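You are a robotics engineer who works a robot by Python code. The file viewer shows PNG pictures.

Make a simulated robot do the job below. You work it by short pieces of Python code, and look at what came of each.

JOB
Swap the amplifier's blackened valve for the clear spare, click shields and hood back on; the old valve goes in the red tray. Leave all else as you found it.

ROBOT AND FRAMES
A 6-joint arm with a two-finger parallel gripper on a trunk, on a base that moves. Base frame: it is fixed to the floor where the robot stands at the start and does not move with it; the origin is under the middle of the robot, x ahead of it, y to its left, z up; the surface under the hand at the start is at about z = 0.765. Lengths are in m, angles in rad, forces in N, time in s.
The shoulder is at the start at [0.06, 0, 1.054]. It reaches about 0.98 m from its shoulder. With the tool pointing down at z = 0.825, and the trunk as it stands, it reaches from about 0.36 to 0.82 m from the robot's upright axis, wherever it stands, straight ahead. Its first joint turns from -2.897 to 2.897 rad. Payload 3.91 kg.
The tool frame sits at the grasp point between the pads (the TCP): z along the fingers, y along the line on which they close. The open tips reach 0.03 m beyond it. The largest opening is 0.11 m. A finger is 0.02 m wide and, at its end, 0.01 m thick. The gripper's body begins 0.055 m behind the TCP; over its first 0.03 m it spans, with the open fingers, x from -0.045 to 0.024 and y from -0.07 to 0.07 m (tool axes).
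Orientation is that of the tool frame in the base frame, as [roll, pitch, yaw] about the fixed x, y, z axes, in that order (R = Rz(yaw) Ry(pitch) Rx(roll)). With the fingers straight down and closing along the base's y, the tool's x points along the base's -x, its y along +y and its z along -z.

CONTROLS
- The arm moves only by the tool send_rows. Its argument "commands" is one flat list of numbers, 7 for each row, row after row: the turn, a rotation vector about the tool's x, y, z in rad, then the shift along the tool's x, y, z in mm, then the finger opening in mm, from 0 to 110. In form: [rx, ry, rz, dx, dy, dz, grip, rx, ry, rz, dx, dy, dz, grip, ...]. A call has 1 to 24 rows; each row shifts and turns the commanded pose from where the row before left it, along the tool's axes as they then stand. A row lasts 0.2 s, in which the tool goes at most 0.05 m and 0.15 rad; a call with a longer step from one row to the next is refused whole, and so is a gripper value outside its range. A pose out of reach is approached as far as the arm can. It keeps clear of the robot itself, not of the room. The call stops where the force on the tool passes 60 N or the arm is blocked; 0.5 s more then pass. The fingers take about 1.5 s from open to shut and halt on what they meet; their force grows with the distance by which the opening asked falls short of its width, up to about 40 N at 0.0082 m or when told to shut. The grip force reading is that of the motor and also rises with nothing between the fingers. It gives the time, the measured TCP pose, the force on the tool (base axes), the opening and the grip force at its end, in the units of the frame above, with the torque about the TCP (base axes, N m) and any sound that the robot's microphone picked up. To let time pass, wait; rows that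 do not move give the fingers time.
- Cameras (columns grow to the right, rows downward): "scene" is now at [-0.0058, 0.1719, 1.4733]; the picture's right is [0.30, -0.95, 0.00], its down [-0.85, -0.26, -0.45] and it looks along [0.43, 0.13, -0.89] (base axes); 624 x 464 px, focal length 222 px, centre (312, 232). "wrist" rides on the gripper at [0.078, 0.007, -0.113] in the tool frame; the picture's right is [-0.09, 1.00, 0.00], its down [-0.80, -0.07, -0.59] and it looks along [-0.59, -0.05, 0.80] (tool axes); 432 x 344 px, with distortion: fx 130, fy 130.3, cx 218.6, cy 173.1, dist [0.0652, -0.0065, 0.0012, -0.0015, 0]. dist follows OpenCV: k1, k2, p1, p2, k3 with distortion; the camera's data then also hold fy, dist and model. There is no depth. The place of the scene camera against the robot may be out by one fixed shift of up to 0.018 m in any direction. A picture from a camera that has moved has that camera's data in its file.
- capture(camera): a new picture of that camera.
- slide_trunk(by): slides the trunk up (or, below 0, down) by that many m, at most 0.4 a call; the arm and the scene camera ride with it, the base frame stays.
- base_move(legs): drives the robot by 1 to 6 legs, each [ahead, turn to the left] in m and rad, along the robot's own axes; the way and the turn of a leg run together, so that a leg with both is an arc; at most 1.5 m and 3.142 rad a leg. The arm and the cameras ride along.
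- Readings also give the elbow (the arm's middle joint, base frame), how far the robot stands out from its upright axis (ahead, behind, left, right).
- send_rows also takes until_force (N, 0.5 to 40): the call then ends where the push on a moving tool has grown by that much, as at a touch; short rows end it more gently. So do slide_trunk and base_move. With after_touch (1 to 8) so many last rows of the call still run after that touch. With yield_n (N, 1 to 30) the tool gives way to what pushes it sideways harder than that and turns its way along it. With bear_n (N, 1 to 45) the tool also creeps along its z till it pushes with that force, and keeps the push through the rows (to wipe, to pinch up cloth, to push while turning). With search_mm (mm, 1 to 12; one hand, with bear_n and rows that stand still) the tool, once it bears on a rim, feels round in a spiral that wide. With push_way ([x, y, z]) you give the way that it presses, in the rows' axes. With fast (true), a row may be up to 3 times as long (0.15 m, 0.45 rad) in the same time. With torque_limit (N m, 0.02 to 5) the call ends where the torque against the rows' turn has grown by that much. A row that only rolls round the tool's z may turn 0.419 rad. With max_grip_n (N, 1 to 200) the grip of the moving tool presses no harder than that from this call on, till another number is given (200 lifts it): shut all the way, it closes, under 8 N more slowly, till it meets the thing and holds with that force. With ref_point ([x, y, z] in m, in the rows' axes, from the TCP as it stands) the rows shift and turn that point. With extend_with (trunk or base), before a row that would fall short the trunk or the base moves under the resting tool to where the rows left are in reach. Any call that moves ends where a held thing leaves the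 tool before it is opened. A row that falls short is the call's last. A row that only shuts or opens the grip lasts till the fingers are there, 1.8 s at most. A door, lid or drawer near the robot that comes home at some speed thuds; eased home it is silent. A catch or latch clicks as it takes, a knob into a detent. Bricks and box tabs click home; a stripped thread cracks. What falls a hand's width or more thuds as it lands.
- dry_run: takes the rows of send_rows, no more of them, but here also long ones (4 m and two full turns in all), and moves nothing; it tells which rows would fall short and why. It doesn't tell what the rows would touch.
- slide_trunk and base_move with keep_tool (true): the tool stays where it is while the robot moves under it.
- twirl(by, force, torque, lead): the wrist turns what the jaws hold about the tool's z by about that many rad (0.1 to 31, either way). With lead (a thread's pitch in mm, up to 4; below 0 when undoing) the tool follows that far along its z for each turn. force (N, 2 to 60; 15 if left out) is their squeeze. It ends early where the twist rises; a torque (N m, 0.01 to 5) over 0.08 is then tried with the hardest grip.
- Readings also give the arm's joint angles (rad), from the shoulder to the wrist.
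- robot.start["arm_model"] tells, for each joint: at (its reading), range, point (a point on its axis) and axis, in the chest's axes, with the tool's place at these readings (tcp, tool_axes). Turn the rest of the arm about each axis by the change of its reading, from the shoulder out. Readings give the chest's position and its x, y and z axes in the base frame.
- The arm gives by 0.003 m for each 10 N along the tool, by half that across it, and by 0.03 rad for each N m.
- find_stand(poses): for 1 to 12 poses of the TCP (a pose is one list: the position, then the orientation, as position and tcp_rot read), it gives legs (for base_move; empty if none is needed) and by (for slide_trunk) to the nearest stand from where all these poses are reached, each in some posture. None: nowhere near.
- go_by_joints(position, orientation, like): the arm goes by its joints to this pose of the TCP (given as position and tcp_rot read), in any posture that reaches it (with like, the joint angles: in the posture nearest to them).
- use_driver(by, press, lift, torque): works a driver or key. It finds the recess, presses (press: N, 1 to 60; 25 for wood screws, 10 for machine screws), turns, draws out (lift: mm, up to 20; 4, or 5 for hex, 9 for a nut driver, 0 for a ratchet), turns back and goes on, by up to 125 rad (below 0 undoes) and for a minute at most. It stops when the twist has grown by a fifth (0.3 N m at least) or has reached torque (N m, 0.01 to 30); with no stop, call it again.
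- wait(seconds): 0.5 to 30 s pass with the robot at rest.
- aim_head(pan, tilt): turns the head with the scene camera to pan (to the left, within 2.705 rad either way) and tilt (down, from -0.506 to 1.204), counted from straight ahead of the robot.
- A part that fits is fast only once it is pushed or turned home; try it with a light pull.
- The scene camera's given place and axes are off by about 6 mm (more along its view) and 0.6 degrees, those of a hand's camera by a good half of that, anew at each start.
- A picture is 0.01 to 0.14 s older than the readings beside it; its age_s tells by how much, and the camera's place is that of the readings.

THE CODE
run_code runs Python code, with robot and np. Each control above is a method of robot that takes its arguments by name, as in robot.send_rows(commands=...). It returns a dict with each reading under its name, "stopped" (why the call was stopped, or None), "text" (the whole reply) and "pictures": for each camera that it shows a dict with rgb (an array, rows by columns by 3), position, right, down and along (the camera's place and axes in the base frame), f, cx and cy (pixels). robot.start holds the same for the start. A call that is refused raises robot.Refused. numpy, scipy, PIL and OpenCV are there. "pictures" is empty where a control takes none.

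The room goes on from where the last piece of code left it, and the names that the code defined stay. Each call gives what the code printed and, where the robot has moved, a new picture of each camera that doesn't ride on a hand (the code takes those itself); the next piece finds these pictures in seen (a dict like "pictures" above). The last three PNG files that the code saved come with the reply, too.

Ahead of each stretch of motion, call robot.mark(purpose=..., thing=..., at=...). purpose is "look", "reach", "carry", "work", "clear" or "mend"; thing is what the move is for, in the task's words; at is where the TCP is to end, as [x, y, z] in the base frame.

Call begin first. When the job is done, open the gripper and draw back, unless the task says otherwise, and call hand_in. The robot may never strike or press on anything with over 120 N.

Request:
begin()

```text
The code runs in /workdir/runs/start0.
clock: 0.0
position: [0.4433, -0.2136, 1.0492]
tcp_rot: [3.141, -0.001, 3.141]
wrist_force: [0.1, -0.3, -0.2]
wrist_torque: [0.03, 0.0, 0.03]
gripper_width: 0.1098
finger_force: 0.0
joint angles: [0.51, 0.197, 0.0, 1.991, 0.0, 0.953, -0.51]
elbow: [0.1626, -0.058, 1.4377]
trunk travel left (down, up): [-0.479, 0.131]
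robot x, y, heading: [-0.0007, 0.0009, -0.004]
stands out: [0.501, 0.26, 0.263, 0.284]
chest position: [0.0001, -0.0003, 1.0544]
chest axes: [[1.0, 0.0, -0.0001], [0.0, 1.0, 0.0], [0.0001, 0.0, 1.0]]
head pan, tilt: [0.302, 1.1]
at 0 s; pictures: scene
```

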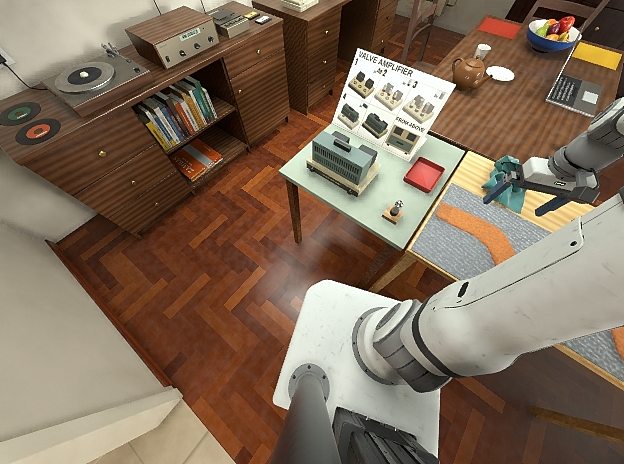

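```python
from PIL import Image
import cv2
print(robot.start.keys())
print(robot.start['arm_model'])
r=robot.capture(camera='scene')
p=r['pictures']['scene']
print({k:v for k,v in p.items() if k!='rgb'})
def crop(p,box,s,name):
    im=Image.fromarray(p['rgb'] if isinstance(p,dict) else p).crop(box)
    im=im.resize((int(im.width*s),int(im.height*s)),Image.LANCZOS); im.save(name)
crop(p,(270,30,480,260),5,'a.png')
w=robot.capture(camera='wrist')['pictures']['wrist']
print({k:v for k,v in w.items() if k!='rgb'})
crop(w,(0,0,432,344),2.5,'b.png')
```

```text
dict_keys(['stopped', 'text', 'clock', 'position', 'tcp_rot', 'wrist_force', 'wrist_torque', 'gripper_width', 'finger_force', 'joint angles', 'elbow', 'trunk travel left (down, up)', 'robot x, y, heading', 'stands out', 'chest position', 'chest axes', 'head pan, tilt', 'pictures', 'arm_model'])
{'at': [0.50964, 0.19775, 0.0, 1.9909, -0.00017, 0.95312, -0.50964], 'range': [[-2.86234, 2.86234], [-1.46608, 2.05949], [0.0, 0.0], [0.03491, 2.56563], [-2.86234, 2.86234], [-2.00713, 2.00713], [-3.00197, 3.00197]], 'point': [[0.0599, 0.0, -0.1598], [0.0599, 0.0, 0.0002], [0.0805, -0.0115, 0.1178], [0.1608, -0.0564, 0.385], [0.2642, -0.1142, 0.3472], [0.4432, -0.2142, 0.2015], [0.4432, -0.2143, 0.1315]], 'axis': [[0.0001, 0.0, -1.0], [0.4879, 0.8729, 0.0], [0.0, 0.0, 0.0], [0.4879, 0.8729, 0.0], [0.7116, -0.3977, -0.5791], [0.4878, 0.8729, 0.0], [0.0, -0.0001, -1.0]], 'slides': [False, False, False, False, False, False, False], 'tcp': [0.4432, -0.2143, -0.0035], 'tool_axes': [[-1.0, -0.0001, 0.0], [-0.0001, 1.0, -0.0001], [0.0, -0.0001, -1.0]]}
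{'position': array([-0.0058,  0.1719,  1.4733]), 'right': array([ 0.2969, -0.9549,  0.    ]), 'down': array([-0.8509, -0.2646, -0.4538]), 'along': array([ 0.4333,  0.1348, -0.8911]), 'f': 221.7, 'cx': 312.0, 'cy': 232.0, 'age_s': 0.13}
{'position': array([ 0.3644, -0.2064,  1.1634]), 'right': array([8.88e-02, 9.96e-01, 6.00e-04]), 'down': array([ 0.8012, -0.0718,  0.5941]), 'along': array([ 0.5918, -0.0523, -0.8044]), 'f': 130.0, 'cx': 218.6, 'cy': 173.1, 'fy': 130.3, 'dist': array([ 0.0652, -0.0065,  0.0012, -0.0015,  0.    ]), 'model': 'radial', 'age_s': 0.119}
at 0 s; pictures: a.png, b.png
```

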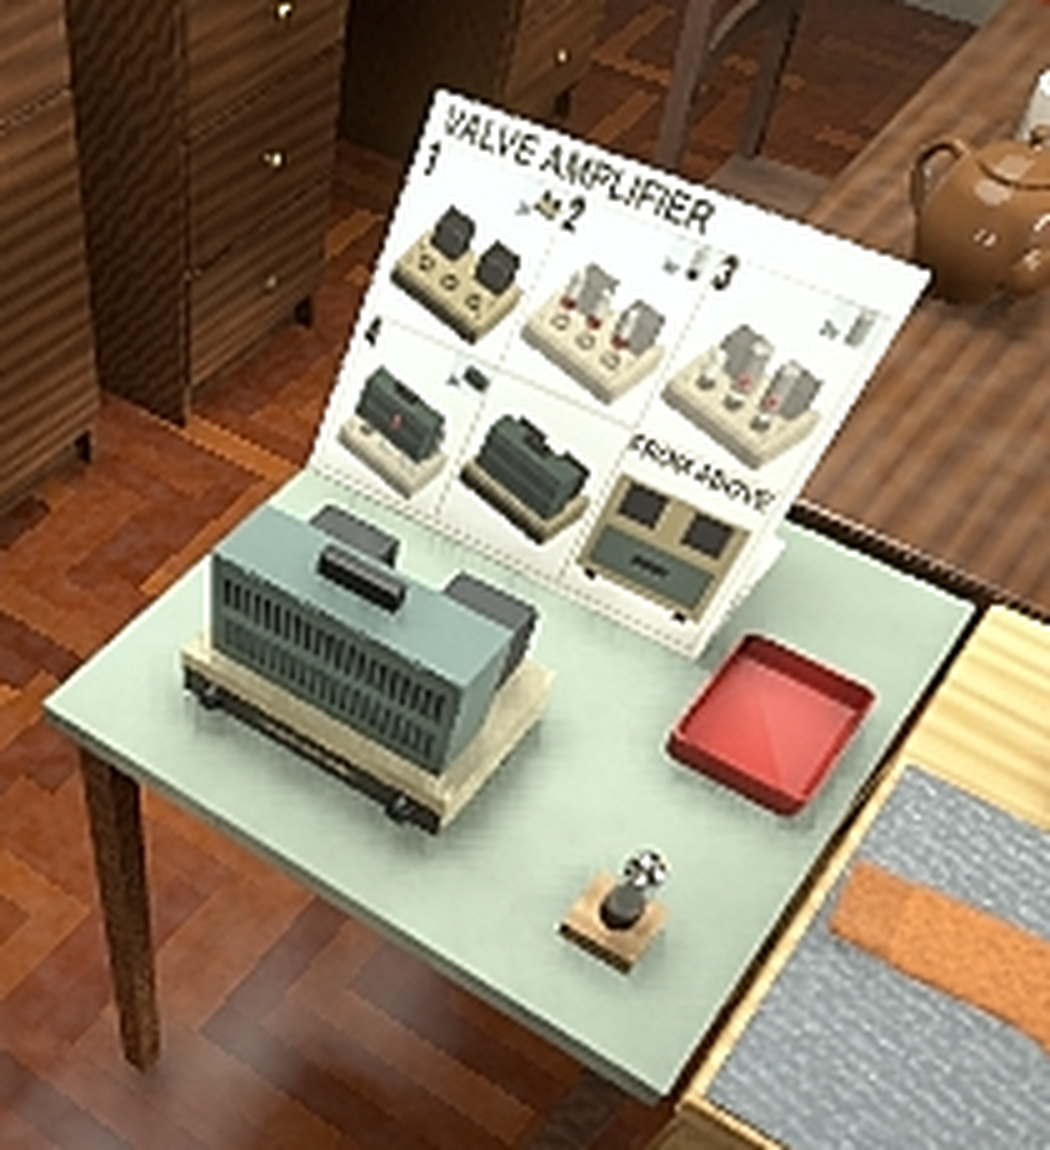

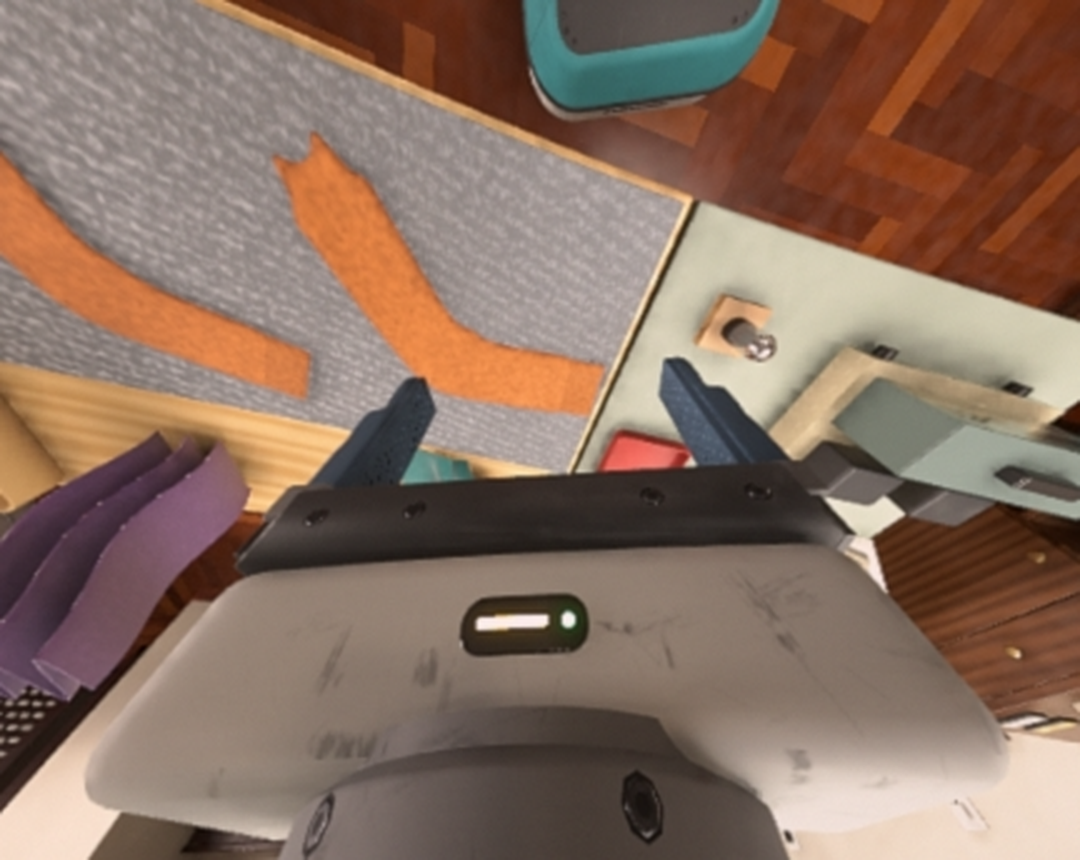

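```python
from scipy.spatial.transform import Rotation as Rot
def ray(p,u,v):
    if 'dist' in p:
        K=np.array([[p['f'],0,p['cx']],[0,p['fy'],p['cy']],[0,0,1]])
        x,y=cv2.undistortPoints(np.array([[[u,v]]],float),K,np.array(p['dist']))[0,0]
    else:
        x=(u-p['cx'])/p['f'];y=(v-p['cy'])/p['f']
    d=np.array(p['along'])+x*np.array(p['right'])+y*np.array(p['down'])
    return np.array(p['position']),d/np.linalg.norm(d)
def onz(p,u,v,z):
    o,d=ray(p,u,v); return o+d*(z-o[2])/d[2]
def proj(p,X):
    X=np.atleast_2d(X)-p['position']
    c=np.stack([X@p['right'],X@p['down'],X@p['along']],1)
    if 'dist' in p:
        K=np.array([[p['f'],0,p['cx']],[0,p['fy'],p['cy']],[0,0,1]])
        return cv2.projectPoints(c,np.zeros(3),np.zeros(3),K,np.array(p['dist']))[0][:,0]
    return np.stack([p['cx']+p['f']*c[:,0]/c[:,2],p['cy']+p['f']*c[:,1]/c[:,2]],1)
def tri(obs):
    A=np.zeros((3,3));b=np.zeros(3);R=[]
    for p,u,v in obs:
        o,d=ray(p,u,v);M=np.eye(3)-np.outer(d,d);A+=M;b+=M@o;R.append((o,M))
    X=np.linalg.solve(A,b)
    return X,[float(np.linalg.norm(M@(X-o))) for o,M in R]
np.set_printoptions(precision=4,suppress=True)
S0=p;W0=w
ims=[robot.capture(camera='scene')['pictures']['scene']['rgb'].astype(float) for i in range(6)]
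print(np.std(ims,0).mean())
avg=np.mean(ims,0).astype(np.uint8)
crop(avg,(325,40,465,170),8,'a.png')
crop(avg,(295,120,395,210),11,'b.png')
def s(u,v): return (270+u/5-.5,30+v/5-.5)
for n,(u,v) in dict(tl=(45,705),tnear=(668,1093),tfar=(975,603),spare=(612,925),tray=(770,740),cardl=(315,470),cardr=(695,660),ampfl=(185,690),ampfr=(437,835)).items():
    print(n,onz(S0,*s(u,v),0.765))
print(tri([(S0,*s(668,1093)),(W0,697/2.5,203/2.5)]))
print(tri([(S0,*s(645,868)),(W0,762/2.5,347/2.5)]))
print(tri([(S0,*s(443,812)),(W0,845/2.5,347/2.5)]))
print(tri([(S0,*s(468,690)),(W0,966/2.5,423/2.5)]))
```

```text
0.6747940127398107
tl [0.5722 0.4982 0.765 ]
tnear [ 0.3725 -0.0403  0.765 ]
tfar [ 0.9261 -0.2435  0.765 ]
spare [0.4973 0.0158 0.765 ]
tray [ 0.7136 -0.0829  0.765 ]
cardl [0.9229 0.3582 0.765 ]
cardr [ 0.7844 -0.0147  0.765 ]
ampfl [0.6226 0.3916 0.765 ]
ampfr [0.5391 0.1579 0.765 ]
(array([ 0.3933, -0.0495,  0.7303]), [0.0024453927025637427, 0.002445392702563853])
(array([0.5208, 0.012 , 0.8162]), [0.004357698024472639, 0.0043576980244727235])
(array([0.5681, 0.1571, 0.7536]), [0.0027215576162419267, 0.002721557616242018])
(array([0.5791, 0.1661, 0.891 ]), [0.007179959616295058, 0.0071799596162947805])
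at 0 s; pictures: a.png, b.png
```

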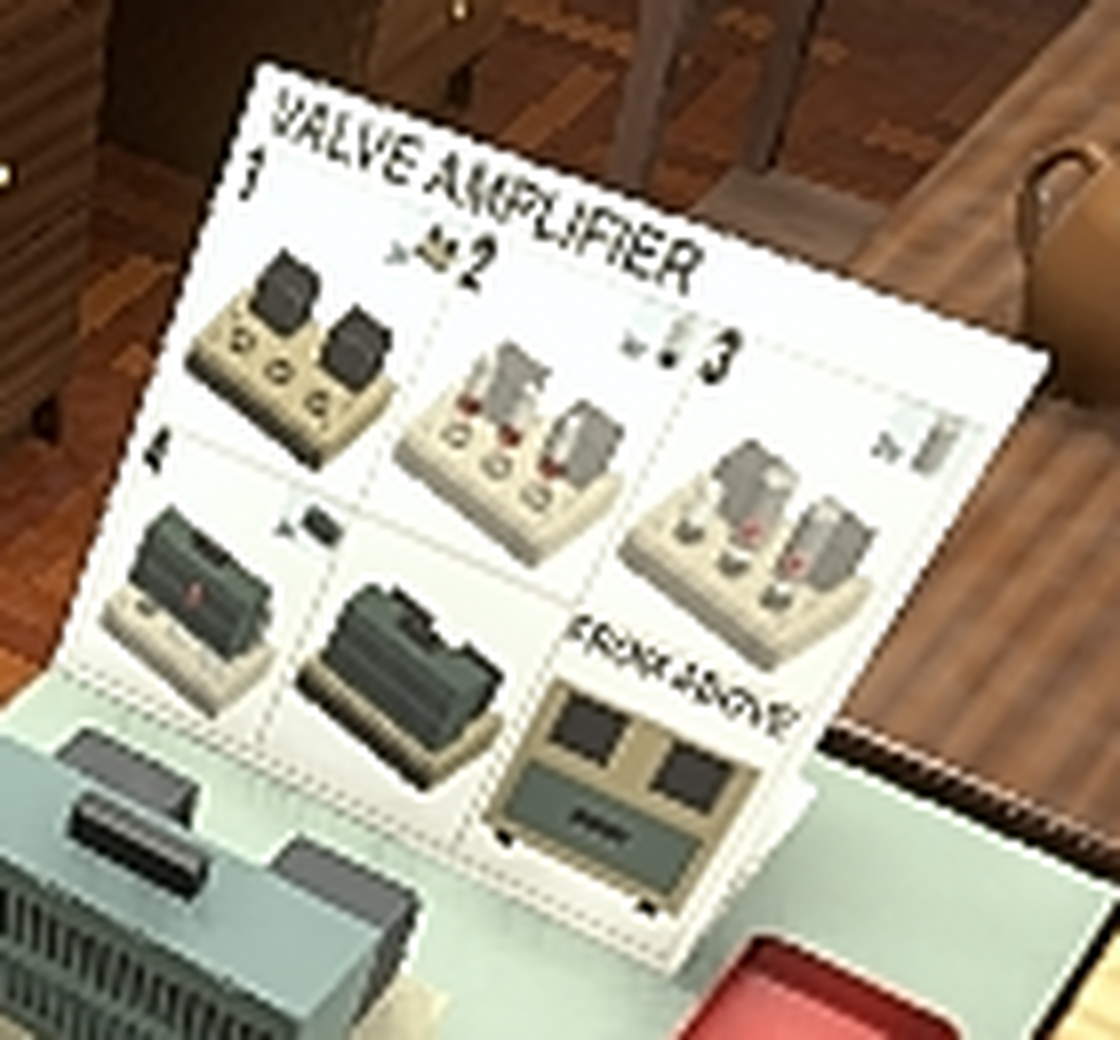

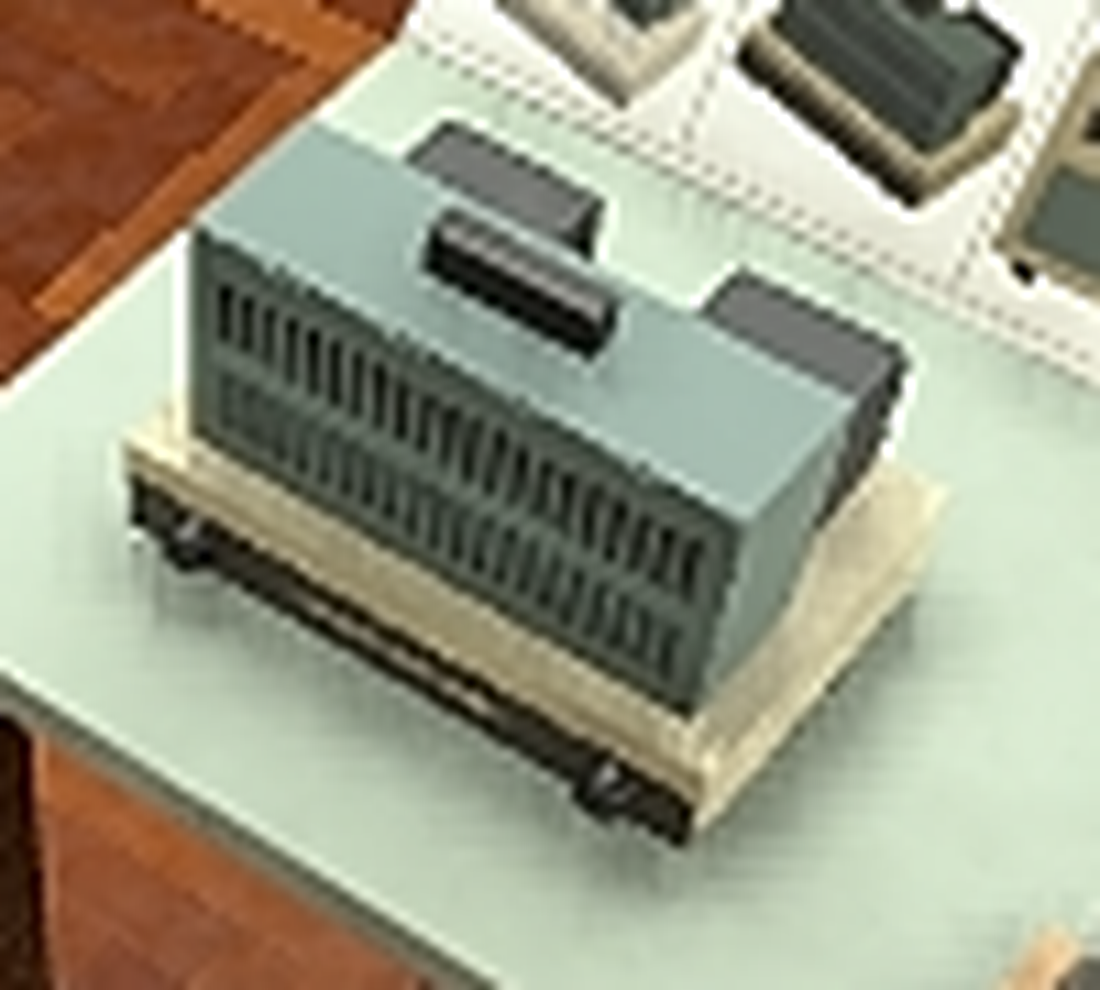

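```python
def shot(cam,n=4):
    ps=[robot.capture(camera=cam)['pictures'][cam] for i in range(n)]
    p=dict(ps[-1]);p['rgb']=np.mean([q['rgb'].astype(float) for q in ps],0).round().astype(np.uint8);return p
from PIL import ImageDraw
def zoom(p,box,s,name,step=10,pts=None,gain=1.0):
    a=np.clip(255*(p['rgb']/255.)**(1/gain),0,255).astype(np.uint8)
    im=Image.fromarray(a).crop(box)
    im=im.resize((int(im.width*s),int(im.height*s)),Image.BICUBIC)
    d=ImageDraw.Draw(im)
    for u in range(-(-box[0]//step)*step,box[2],step):
        x=(u-box[0]+.5)*s; d.line([x,0,x,8],fill='cyan'); d.text((x-8,9),str(u),fill='cyan')
        for v in range(-(-box[1]//step)*step,box[3],step):
            y=(v-box[1]+.5)*s; d.ellipse([x-1,y-1,x+1,y+1],fill='cyan')
    for v in range(-(-box[1]//step)*step,box[3],step):
        y=(v-box[1]+.5)*s; d.line([0,y,8,y],fill='cyan'); d.text((10,y-5),str(v),fill='cyan')
    if pts is not None:
        for u,v in proj(p,np.array(pts)):
            x=(u-box[0]+.5)*s;y=(v-box[1]+.5)*s; d.ellipse([x-1.5,y-1.5,x+1.5,y+1.5],fill='red')
    im.save(name)
S0=shot('scene');W0=shot('wrist')
zoom(W0,(265,70,432,220),6.5,'a.png')
zoom(S0,(275,120,455,260),6,'b.png')
def topview(p,z,c,yaw,size,res,name):
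    n=int(size/res);ii,jj=np.mgrid[0:n,0:n]
    a=(n/2-ii)*res;b=(n/2-jj)*res
    X=np.stack([c[0]+a*np.cos(yaw)-b*np.sin(yaw),c[1]+a*np.sin(yaw)+b*np.cos(yaw),0*a+z],-1).reshape(-1,3)
    uv=proj(p,X).reshape(n,n,2).astype(np.float32)
    im=cv2.remap(p['rgb'],uv[...,0],uv[...,1],cv2.INTER_CUBIC)
    if name: Image.fromarray(im).save(name)
    return im
topview(S0,0.73,(0.7,0.15),np.radians(-20),0.9,0.001,'c.png')
```

```text
at 0 s; pictures: a.png, b.png, c.png
```

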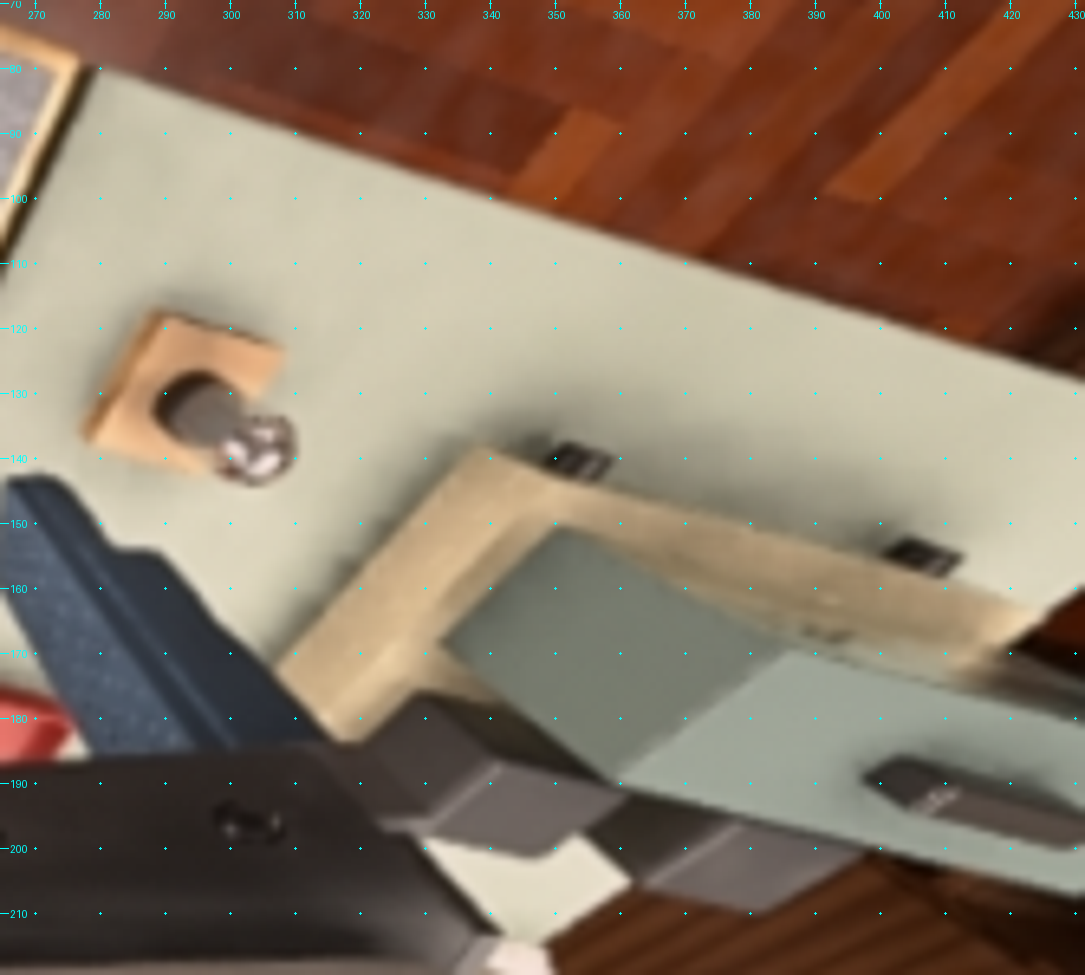

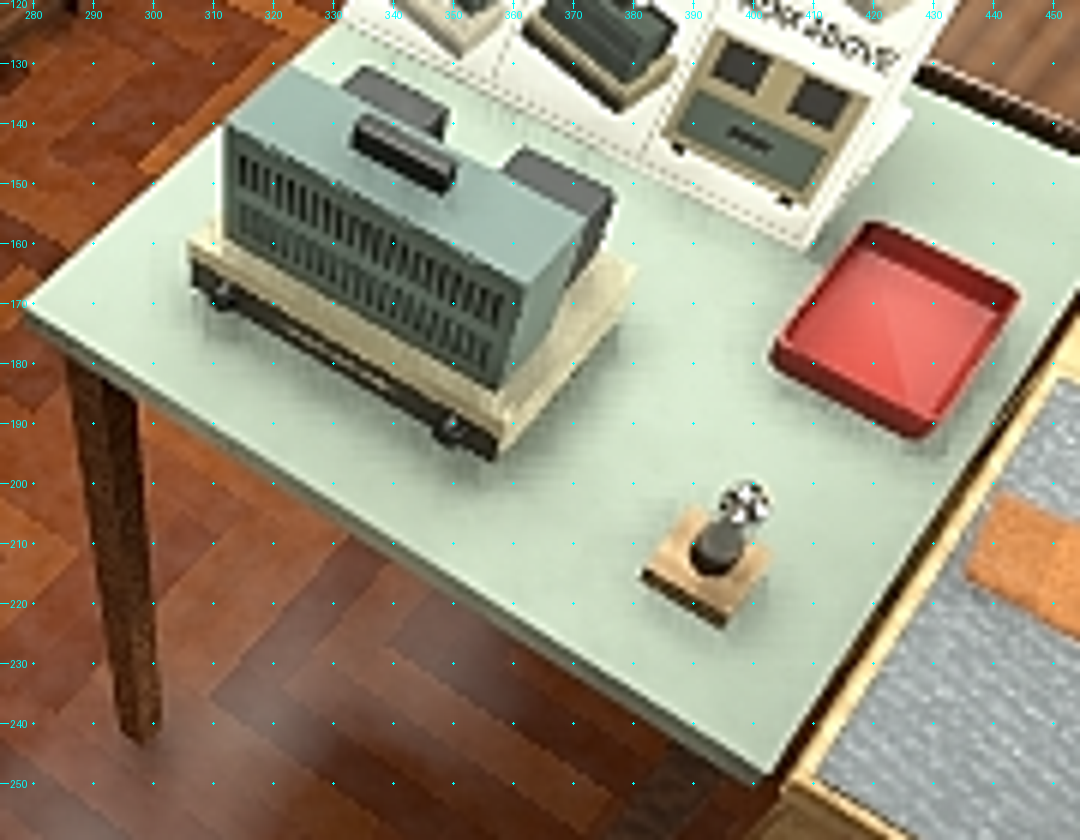

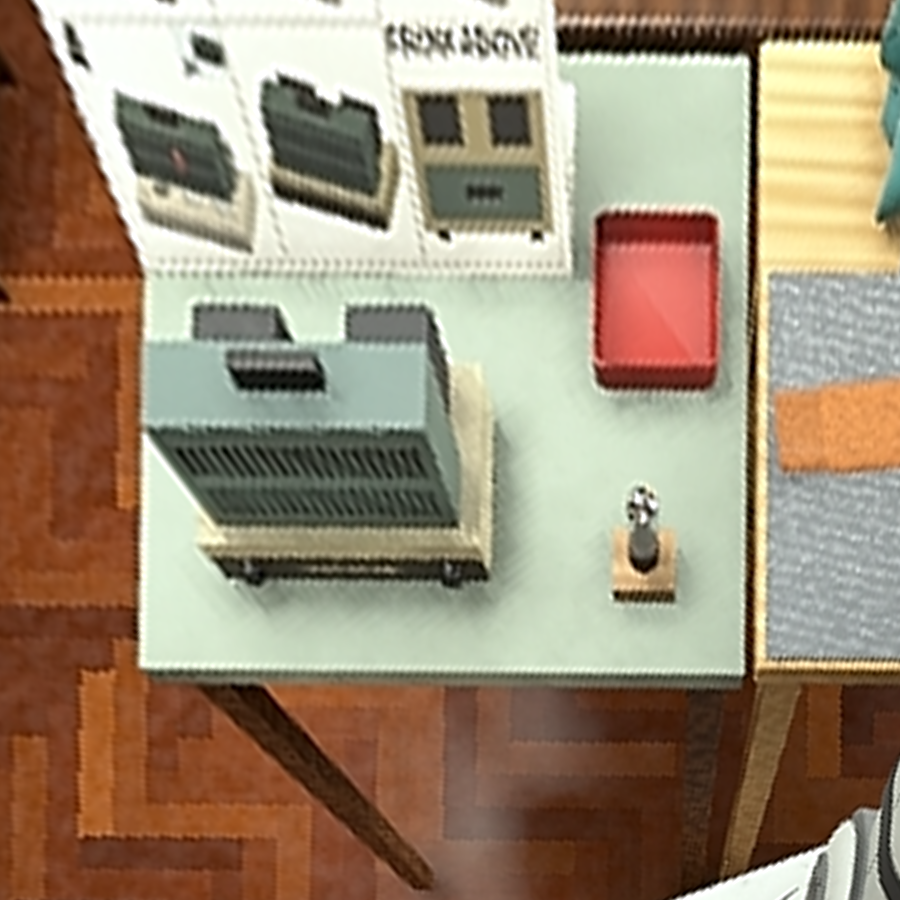

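```python
YAW=np.radians(-20.3)
A=np.array([np.cos(YAW),np.sin(YAW),0]);B=np.array([-np.sin(YAW),np.cos(YAW),0]);Z=np.array([0,0,1.])
def T(X): return np.array([X@A,X@B,X[2]])
def F(a,b,z): return a*A+b*B+z*Z
for n,o in dict(hoodTFR=[(S0,362.3,166.3),(W0,386.2,169.5)],hoodTBR=[(S0,372.6,155.8),(W0,359.5,189.7)],hoodBFR=[(S0,357.6,184.6),(W0,350.5,150.3)],
  tab=[(S0,402.7,248.3),(W0,279,79.8)],blockFR=[(S0,395.3,221.5),(W0,290.5,118)],blockFL=[(S0,381.5,213.8),(W0,308.2,123)],handleR=[(S0,350,147),(W0,408,192.7)],chFR=[(S0,359,190.2),(W0,347,142.7)]).items():
    X,e=tri(o);print(n,X,T(X),e[0])
for z in (0.885,0.895):
  for n,uv in dict(TFL=(312,139.6),TBL=(323,130.3),TFR=(362.3,166.3),TBR=(372.6,155.8)).items(): print(z,n,T(onz(S0,*uv,z)))
def Rdown(yaw): return Rot.from_euler('z',yaw).as_matrix()@np.diag([-1.,1,-1])
def pose(r): return np.array(r['position']),Rot.from_euler('xyz',r['tcp_rot']).as_matrix()
def row(p0,R0,p1,R1,g):
    return list(Rot.from_matrix(R0.T@R1).as_rotvec())+list(R0.T@(p1-p0)*1000)+[g]
p0,R0=pose(robot.start)
for sg in (1,-1):
    R1=Rdown(YAW+sg*np.pi/2)
    p1=F(0.52,0.467,1.0);p2=F(0.52,0.467,0.915);p3=F(0.52,0.467,1.06)
    print(robot.dry_run(commands=row(p0,R0,p1,R1,50)+row(p1,R1,p2,R1,50)+row(p2,R1,p3,R1,50))['text'])
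```

```text
hoodTFR [0.583  0.1697 0.8896] [0.4879 0.3614 0.8896] 0.00569377687236578
hoodTBR [0.6438 0.1438 0.8907] [0.554  0.3583 0.8907] 0.006864963005475512
hoodBFR [0.5823 0.1685 0.7911] [0.4876 0.3601 0.7911] 0.00545262691740698
tab [ 0.3913 -0.0488  0.7299] [0.3839 0.09   0.7299] 0.0013871452417002655
blockFR [ 0.4848 -0.0038  0.7478] [0.456  0.1646 0.7478] 0.0022001375706565338
blockFL [0.5045 0.0513 0.7473] [0.4554 0.2231 0.7473] 0.0029548350131860914
handleR [0.6413 0.2294 0.9098] [0.5219 0.4377 0.9098] 0.006851744918897752
chFR [0.5627 0.1575 0.7818] [0.4731 0.3429 0.7818] 0.0038211838197350447
0.885 TFL [0.483  0.5809 0.885 ]
0.885 TBL [0.5499 0.5785 0.885 ]
0.885 TFR [0.4848 0.3598 0.885 ]
0.885 TBR [0.5504 0.3568 0.885 ]
0.895 TFL [0.4737 0.5738 0.895 ]
0.895 TBL [0.5394 0.5713 0.895 ]
0.895 TFR [0.4755 0.3564 0.895 ]
0.895 TBR [0.5399 0.3534 0.895 ]
every row is in reach
every row is in reach
at 0 s; pictures: scene
```

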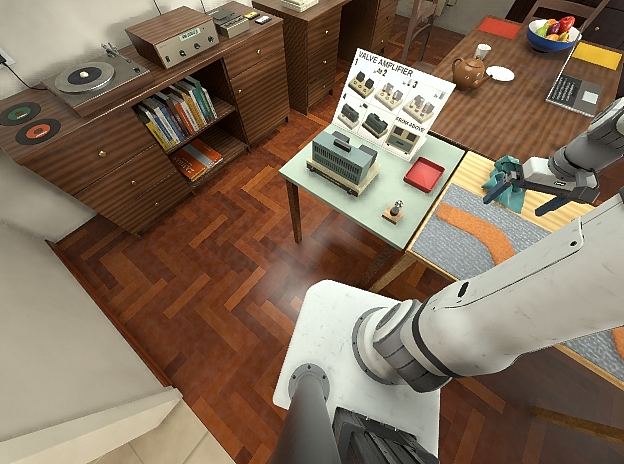

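```python
from scipy.spatial.transform import Slerp
st=dict(p=p0.copy(),R=R0.copy(),g=110.)
log=[]
def show(r):
    p,R=pose(r)
    f=np.array(r['wrist_force']);t=np.array(r['wrist_torque'])
    print('t',r['clock'],'T',T(p),'rot',r['tcp_rot'],'F(abz)',T(f).round(1),'M',T(t).round(2),'w',r['gripper_width'],'ff',r['finger_force'],'stop',r['stopped'])
    known=('clock','position','tcp_rot','wrist_force','wrist_torque','gripper_width','finger_force','joint angles','elbow','trunk travel','robot x','stands out','chest','head pan')
    for l in r['text'].split('\n'):
        if not l.startswith(known): print('   >',l)
def send(rows,**kw):
    r=robot.send_rows(commands=[float(x) for q in rows for x in q],**kw)
    st['p'],st['R']=pose(r);st['g']=rows[-1][6];st['r']=r;log.append(r);show(r);return r
def plan(pts,R1=None,g=None,v=0.04,w=0.13,blend=0.04,rspan=(0,1),gspan=(0,1),ease=True):
    P=[st['p']]+[np.array(q,float) for q in pts]
    R0=st['R'];R1=R0 if R1 is None else R1;g0=st['g'];g=g0 if g is None else g
    D=[P[0]]
    for i in range(1,len(P)-1):
        a=P[i-1]-P[i];b=P[i+1]-P[i];la=np.linalg.norm(a);lb=np.linalg.norm(b)
        ra=min(blend,la*(.5 if i>1 else .95));rb=min(blend,lb*(.5 if i<len(P)-2 else .95))
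        for t in np.linspace(0,1,15): D.append(P[i]+(1-t)**2*a/la*ra+t*t*b/lb*rb)
    D.append(P[-1]);D=np.array(D)
    s=np.r_[0,np.cumsum(np.linalg.norm(np.diff(D,axis=0),axis=1))];L=max(s[-1],1e-9)
    rv=Rot.from_matrix(R0.T@R1).as_rotvec()
    fr=lambda u,sp: float(np.clip((u-sp[0])/(sp[1]-sp[0]),0,1))
    for n in range(1,200):
        wts=np.ones(n)
        if ease and n>=5: wts[0]=wts[-1]=.35;wts[1]=wts[-2]=.75
        elif ease and n>=3: wts[0]=wts[-1]=.6
        U=np.r_[0,np.cumsum(wts)]/wts.sum()
        ps=[np.array([np.interp(u*L,s,D[:,k]) for k in range(3)]) for u in U]
        Rs=[R0@Rot.from_rotvec(rv*fr(u,rspan)).as_matrix() for u in U]
        rows=[row(ps[i],Rs[i],ps[i+1],Rs[i+1],g0+(g-g0)*fr(U[i+1],gspan)) for i in range(n)]
        q=np.array(rows)
        if np.linalg.norm(q[:,:3],axis=1).max()<=w+1e-9 and np.linalg.norm(q[:,3:6],axis=1).max()<=v*1000+1e-6: return rows
def go(pts,R1=None,g=None,kw={},**pk):
    rows=plan(pts,R1,g,**pk)
    assert len(rows)<=24,len(rows)
    return send(rows,**kw)
def grip(g,**kw): return send([[0,0,0,0,0,0,g]],**kw)
def mark(pu,th,at): robot.mark(purpose=pu,thing=th,at=[float(x) for x in at])
RH=Rdown(YAW+np.pi/2)
mark('reach','hood',F(0.519,0.468,0.975))
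r=go([F(0.519,0.42,1.03),F(0.519,0.468,0.975)],RH,50,v=0.045,blend=0.07)
print(r['pictures'].keys())
W1=shot('wrist');S1=shot('scene')
zoom(W1,(0,0,432,344),2.6,'a.png',step=20)
zoom(W1,(140,50,290,200),7,'b.png')
```

```text
t 3.7 T [0.5201 0.4682 0.974 ] rot [-3.141, -0.005, -1.92] F(abz) [-1.2 -0.3 -0.2] M [-0.06  0.01  0.  ] w 0.0488 ff 0.2 stop None
   > joints allow a turn about the tool's z of: [3.665, -2.094]
dict_keys([])
at 4 s; pictures: scene, a.png, b.png
```

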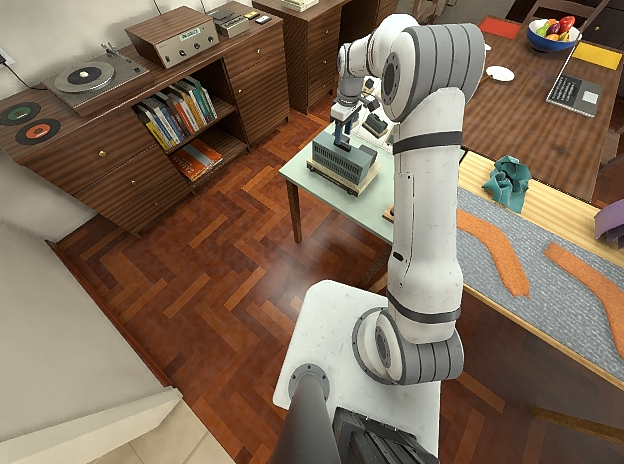

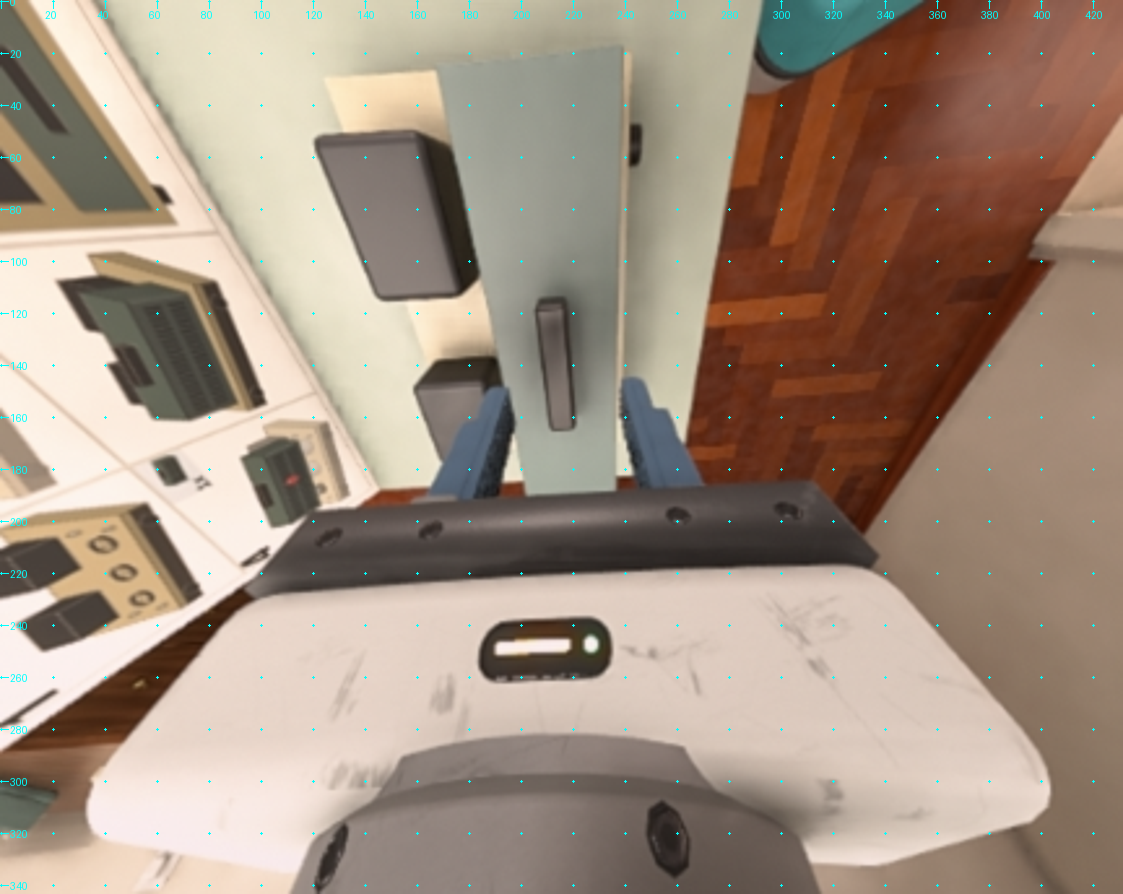

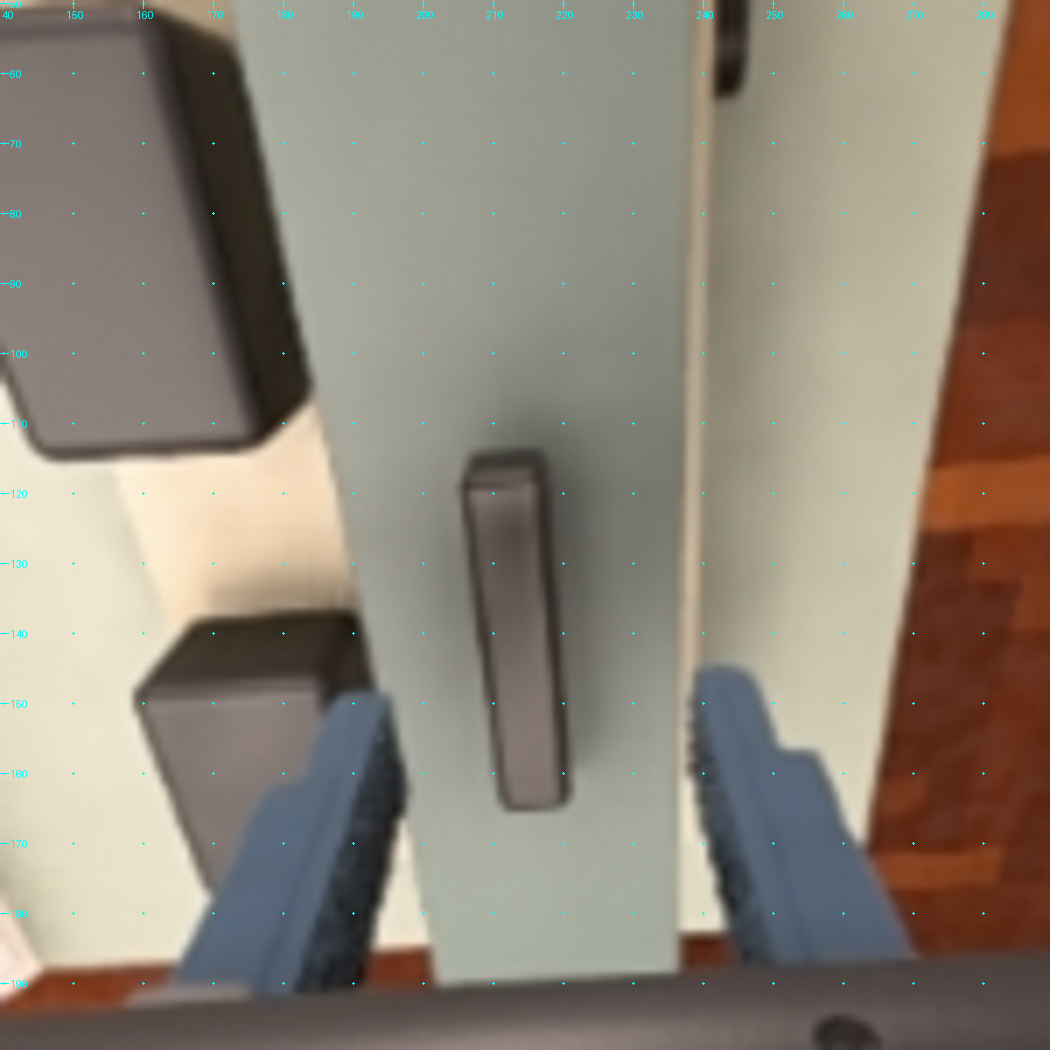

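```python
W0['tcp']=pose(robot.start);W1['tcp']=pose(r)
def wshot(n=4):
    rs=[robot.capture(camera='wrist') for i in range(n)]
    p=dict(rs[-1]['pictures']['wrist']);p['rgb']=np.mean([q['pictures']['wrist']['rgb'].astype(float) for q in rs],0).round().astype(np.uint8)
    p['tcp']=pose(rs[-1]) if 'position' in rs[-1] else (st['p'].copy(),st['R'].copy());p['w']=st['r']['gripper_width'];return p
print(robot.capture(camera='wrist')['text'])
for W,w in ((W0,.1098),(W1,.0488)):
    p,R=W['tcp']
    print(R.T@(W['position']-p),R.T@W['right'],R.T@W['down'],R.T@W['along'])
    pts=[p+R@np.array([x,sy*(w/2+t),z]) for x in(.01,-.01) for sy in(-1,1) for t in (0,.01) for z in (.03,)]
    print(proj(W,pts).round(1).tolist())
    if W is W0: zoom(W,(140,125,300,200),7,'a.png',pts=pts)
    else: zoom(W,(165,125,275,200),10,'b.png',pts=pts)
for n,o in dict(TFR=[(W0,386.2,169.5),(W1,239,17.3),(S0,362.3,166.3)],TBR=[(W0,359.5,189.7),(W1,167.6,24.5),(S0,372.6,155.8)],handleR=[(W0,408,192.7),(W1,211.5,118.5),(S0,350,147)]).items():
    for oo in (o[:2],o[1:]):
        X,e=tri(oo);print(n,T(X),e[0])
for z in (.90,.905,.91):
    print(z,[T(onz(W1,*uv,z)) for uv in ((211.5,118.5),(216,165),(205.6,119),(217.5,118.5))])
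for z in (.885,.89):
    print(z,[T(onz(W1,*uv,z)) for uv in ((239,17.3),(167.6,24.5),(236.5,182),(200.5,184))])
print(T(tri([(W0,279,79.8),(S0,402.7,248.3)])[0]),[T(onz(W1,*uv,.73)) for uv in ((283.5,50),(263,172))],[T(onz(W0,*uv,.73)) for uv in ((279,79.8),(430,127.7))])
```

```text
taken
[ 0.079   0.0072 -0.1141] [-0.0882  0.9961 -0.0001] [-0.8006 -0.071  -0.5949] [-0.5926 -0.0524  0.8038]
[[172.8, 151.7], [164.6, 152.3], [264.1, 144.3], [272.9, 143.5], [177.4, 165.4], [169.8, 166.0], [262.2, 159.0], [270.3, 158.4]]
[ 0.0779  0.0072 -0.1128] [-0.0898  0.9959 -0.0004] [-0.7998 -0.0723 -0.596 ] [-0.5936 -0.0532  0.803 ]
[[197.4, 149.3], [189.1, 150.0], [238.2, 145.9], [246.8, 145.2], [200.3, 163.4], [192.7, 164.0], [238.2, 160.5], [246.1, 159.9]]
TFR [0.4904 0.3531 0.8998] 0.0007014354308264482
TFR [0.4871 0.355  0.8859] 0.005347607126345284
TBR [0.5566 0.3524 0.9007] 0.0009113028925365011
TBR [0.5583 0.3535 0.8822] 0.006009105051350048
handleR [0.5249 0.4313 0.9188] 0.0005031008130966017
handleR [0.5266 0.4385 0.896 ] 0.0018160645001595855
0.9 [array([0.5267, 0.4357, 0.9   ]), array([0.5279, 0.5104, 0.9   ]), array([0.5348, 0.4357, 0.9   ]), array([0.5186, 0.4364, 0.9   ])]
0.905 [array([0.5264, 0.4345, 0.905 ]), array([0.5275, 0.5072, 0.905 ]), array([0.5342, 0.4345, 0.905 ]), array([0.5185, 0.4351, 0.905 ])]
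0.91 [array([0.526 , 0.4333, 0.91  ]), array([0.5272, 0.504 , 0.91  ]), array([0.5336, 0.4333, 0.91  ]), array([0.5183, 0.4339, 0.91  ])]
0.885 [array([0.4893, 0.35  , 0.885 ]), array([0.5612, 0.349 , 0.885 ]), array([0.4916, 0.5641, 0.885 ]), array([0.5652, 0.5633, 0.885 ])]
0.89 [array([0.4899, 0.351 , 0.89  ]), array([0.5601, 0.35  , 0.89  ]), array([0.4921, 0.5598, 0.89  ]), array([0.564, 0.559, 0.89 ])]
[0.3839 0.09   0.7299] [array([0.3843, 0.367 , 0.73  ]), array([0.3863, 0.6602, 0.73  ])] [array([0.3847, 0.0912, 0.73  ]), array([0.388 , 0.5917, 0.73  ])]
at 4 s; pictures: a.png, b.png
```

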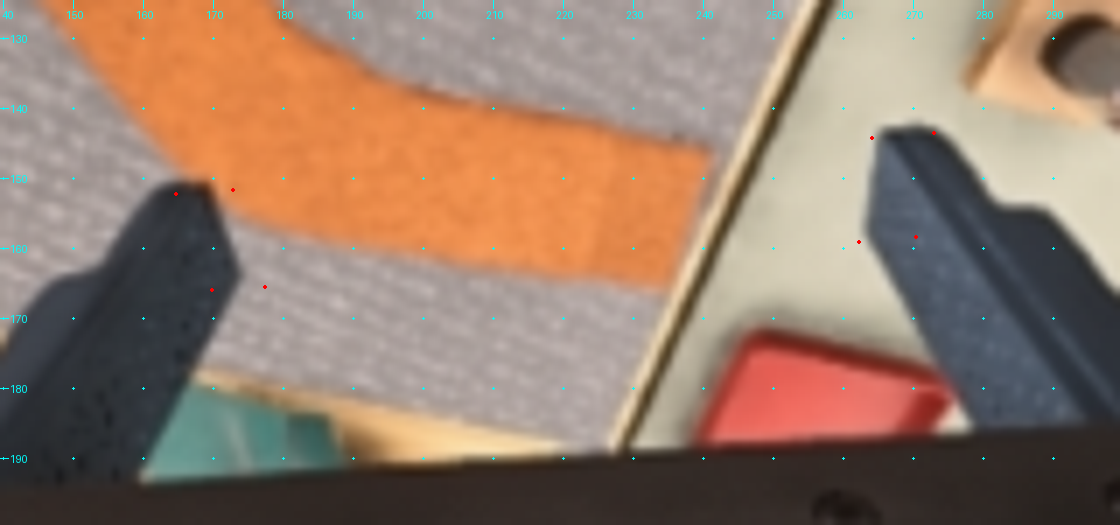

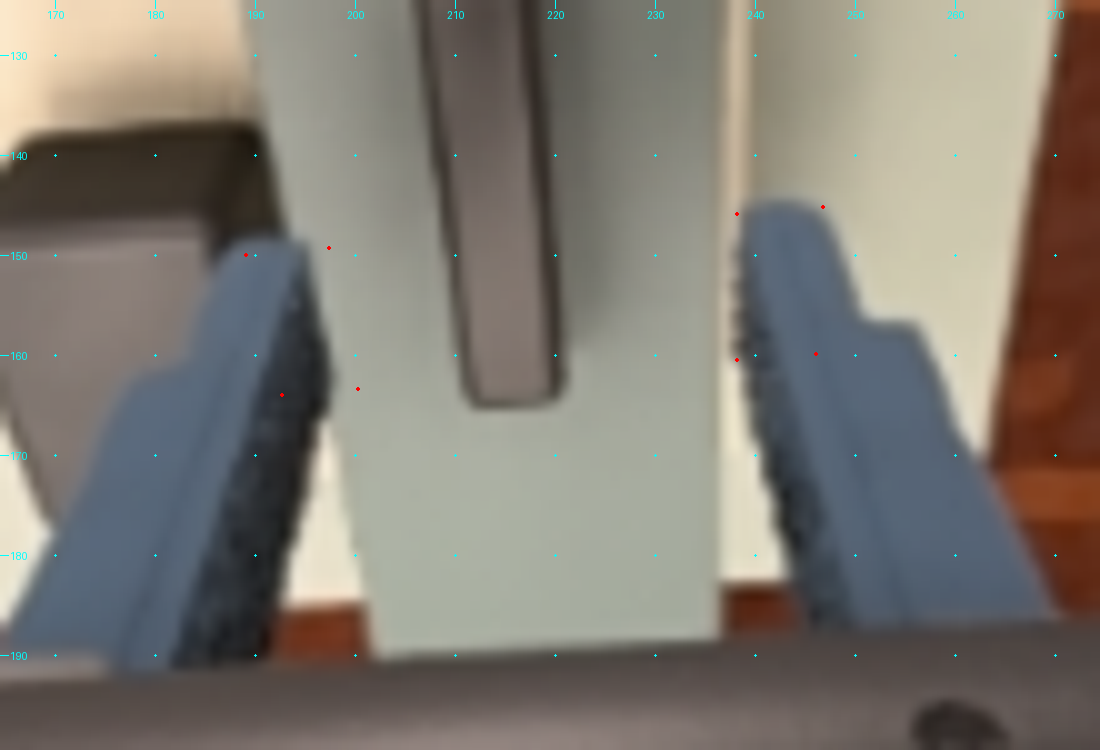

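```python
from scipy.optimize import least_squares
def corr(p,c):
    q=dict(p);M=np.stack([p['right'],p['down'],p['along']],1)
    q['position']=p['position']+M@c[:3];M=M@Rot.from_rotvec(c[3:6]).as_matrix()
    q['right'],q['down'],q['along']=M.T;return q
tracks=dict(TFR=[(W0,386.2,169.5),(W1,239,17.3),(S0,362.3,166.3)],TBR=[(W0,359.5,189.7),(W1,167.6,24.5),(S0,372.6,155.8)],handleR=[(W0,408,192.7),(W1,211.5,118.5),(S0,350,147)],
 BFR=[(S0,357.6,184.6),(W0,350.5,150.3)],tab=[(S0,402.7,248.3),(W0,279,79.8)],blockFR=[(S0,395.3,221.5),(W0,290.5,118)],blockFL=[(S0,381.5,213.8),(W0,308.2,123)],chFR=[(S0,359,190.2),(W0,347,142.7),(W1,242.5,19.5)],chBR=[(S0,380.5,164),(W1,124,29)])
fing=[(W0,.1098,[(169.6,150.6),(265.4,143.2),(174,163.7),(263,157.3)]),(W1,.0488,[(194.9,148.5),(238.7,144.8),(197.8,162.5),(238.2,159.5)])]
def BA():
    names=list(tracks)
    x0=np.r_[np.zeros(14),np.concatenate([tri(tracks[n])[0] for n in names])]
    def res(x):
        cw=x[:6];cs=x[6:12];e=list(cw/np.array([.002,.002,.004,.004,.004,.004]))+list(cs/np.array([.008,.008,.012,.007,.007,.007]))+[x[12]/.001,x[13]/.001]
        for i,n in enumerate(names):
            for p,u,v in tracks[n]:
                e+=list((proj(corr(p,cw if 'dist' in p else cs),x[14+3*i:17+3*i])[0]-(u,v))/.6)
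        for W,w,uv in fing:
            p,R=W['tcp'];pts=[p+R@np.array([xx,sy*(w/2+x[12]),.03+x[13]]) for xx in(.01,-.01) for sy in(-1,1)]
            e+=list(((proj(corr(W,cw),pts)-uv)/.5).ravel())
        return np.array(e)
    s=least_squares(res,x0,x_scale=.001,loss='soft_l1')
    print('cw',s.x[:6],'cs',s.x[6:12],s.x[12:14],'rms',np.sqrt(np.mean(s.fun**2)))
    for i,n in enumerate(names): print(n,T(s.x[14+3*i:17+3*i]))
    return s.x[:6],s.x[6:12]
CW,CS=BA()
W=corr(W1,CW)
for z in (.905,.91):
    print(z,[T(onz(W,*uv,z)) for uv in ((211.5,118.5),(216,165),(205.6,119),(217.5,118.5))])
for z in (.89,):
    print(z,[T(onz(W,*uv,z)) for uv in ((239,17.3),(167.6,24.5),(236.5,182),(200.5,184))])
    print([T(onz(corr(S0,CS),*uv,z)) for uv in ((312,139.6),(323,130.3),(362.3,166.3),(372.6,155.8))])
```

```text
cw [ 0.0008  0.0008  0.0029 -0.0004  0.0038 -0.002 ] cs [ 0.0025 -0.0044 -0.0111  0.0043  0.004   0.0001] [0.0014 0.0001] rms 0.5171847712162233
TFR [0.4904 0.3556 0.8988]
TBR [0.5565 0.355  0.8993]
handleR [0.5243 0.4335 0.9178]
BFR [0.4895 0.3541 0.8024]
tab [0.3871 0.0862 0.7465]
blockFR [0.4569 0.159  0.7645]
blockFL [0.4568 0.217  0.7622]
chFR [0.4736 0.3366 0.7935]
chBR [0.6438 0.3354 0.7989]
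0.905 [array([0.5252, 0.4366, 0.905 ]), array([0.5261, 0.5086, 0.905 ]), array([0.5329, 0.4366, 0.905 ]), array([0.5174, 0.4372, 0.905 ])]
0.91 [array([0.5248, 0.4354, 0.91  ]), array([0.5257, 0.5054, 0.91  ]), array([0.5324, 0.4354, 0.91  ]), array([0.5173, 0.436 , 0.91  ])]
0.89 [array([0.4894, 0.3538, 0.89  ]), array([0.5588, 0.3531, 0.89  ]), array([0.4908, 0.5608, 0.89  ]), array([0.5619, 0.5601, 0.89  ])]
[array([0.497 , 0.5842, 0.89  ]), array([0.5654, 0.5818, 0.89  ]), array([0.4985, 0.3594, 0.89  ]), array([0.5655, 0.3563, 0.89  ])]
at 4 s; pictures: none, as the robot has not moved
```

```python
YA=np.radians(-20.8)
RH=Rdown(YA+np.pi/2);RV=Rdown(YA)
mark('reach','hood',F(0.5245,0.467,0.933))
r=go([F(0.5245,0.467,0.933)],RH,32,v=0.012,kw=dict(until_force=6))
W2=wshot();S2=shot('scene')
zoom(W2,(90,0,290,200),5.5,'a.png')
zoom(S2,(300,100,390,200),10,'b.png')
```

```text
t 6.2 T [0.5227 0.4659 0.9358] rot [3.136, 0.006, -1.937] F(abz) [ 0.7 -0.8 -0.1] M [ 0.01 -0.01 -0.02] w 0.0308 ff 0.0 stop None
   > joints allow a turn about the tool's z of: [3.665, -2.094]
at 6 s; pictures: scene, a.png, b.png
```

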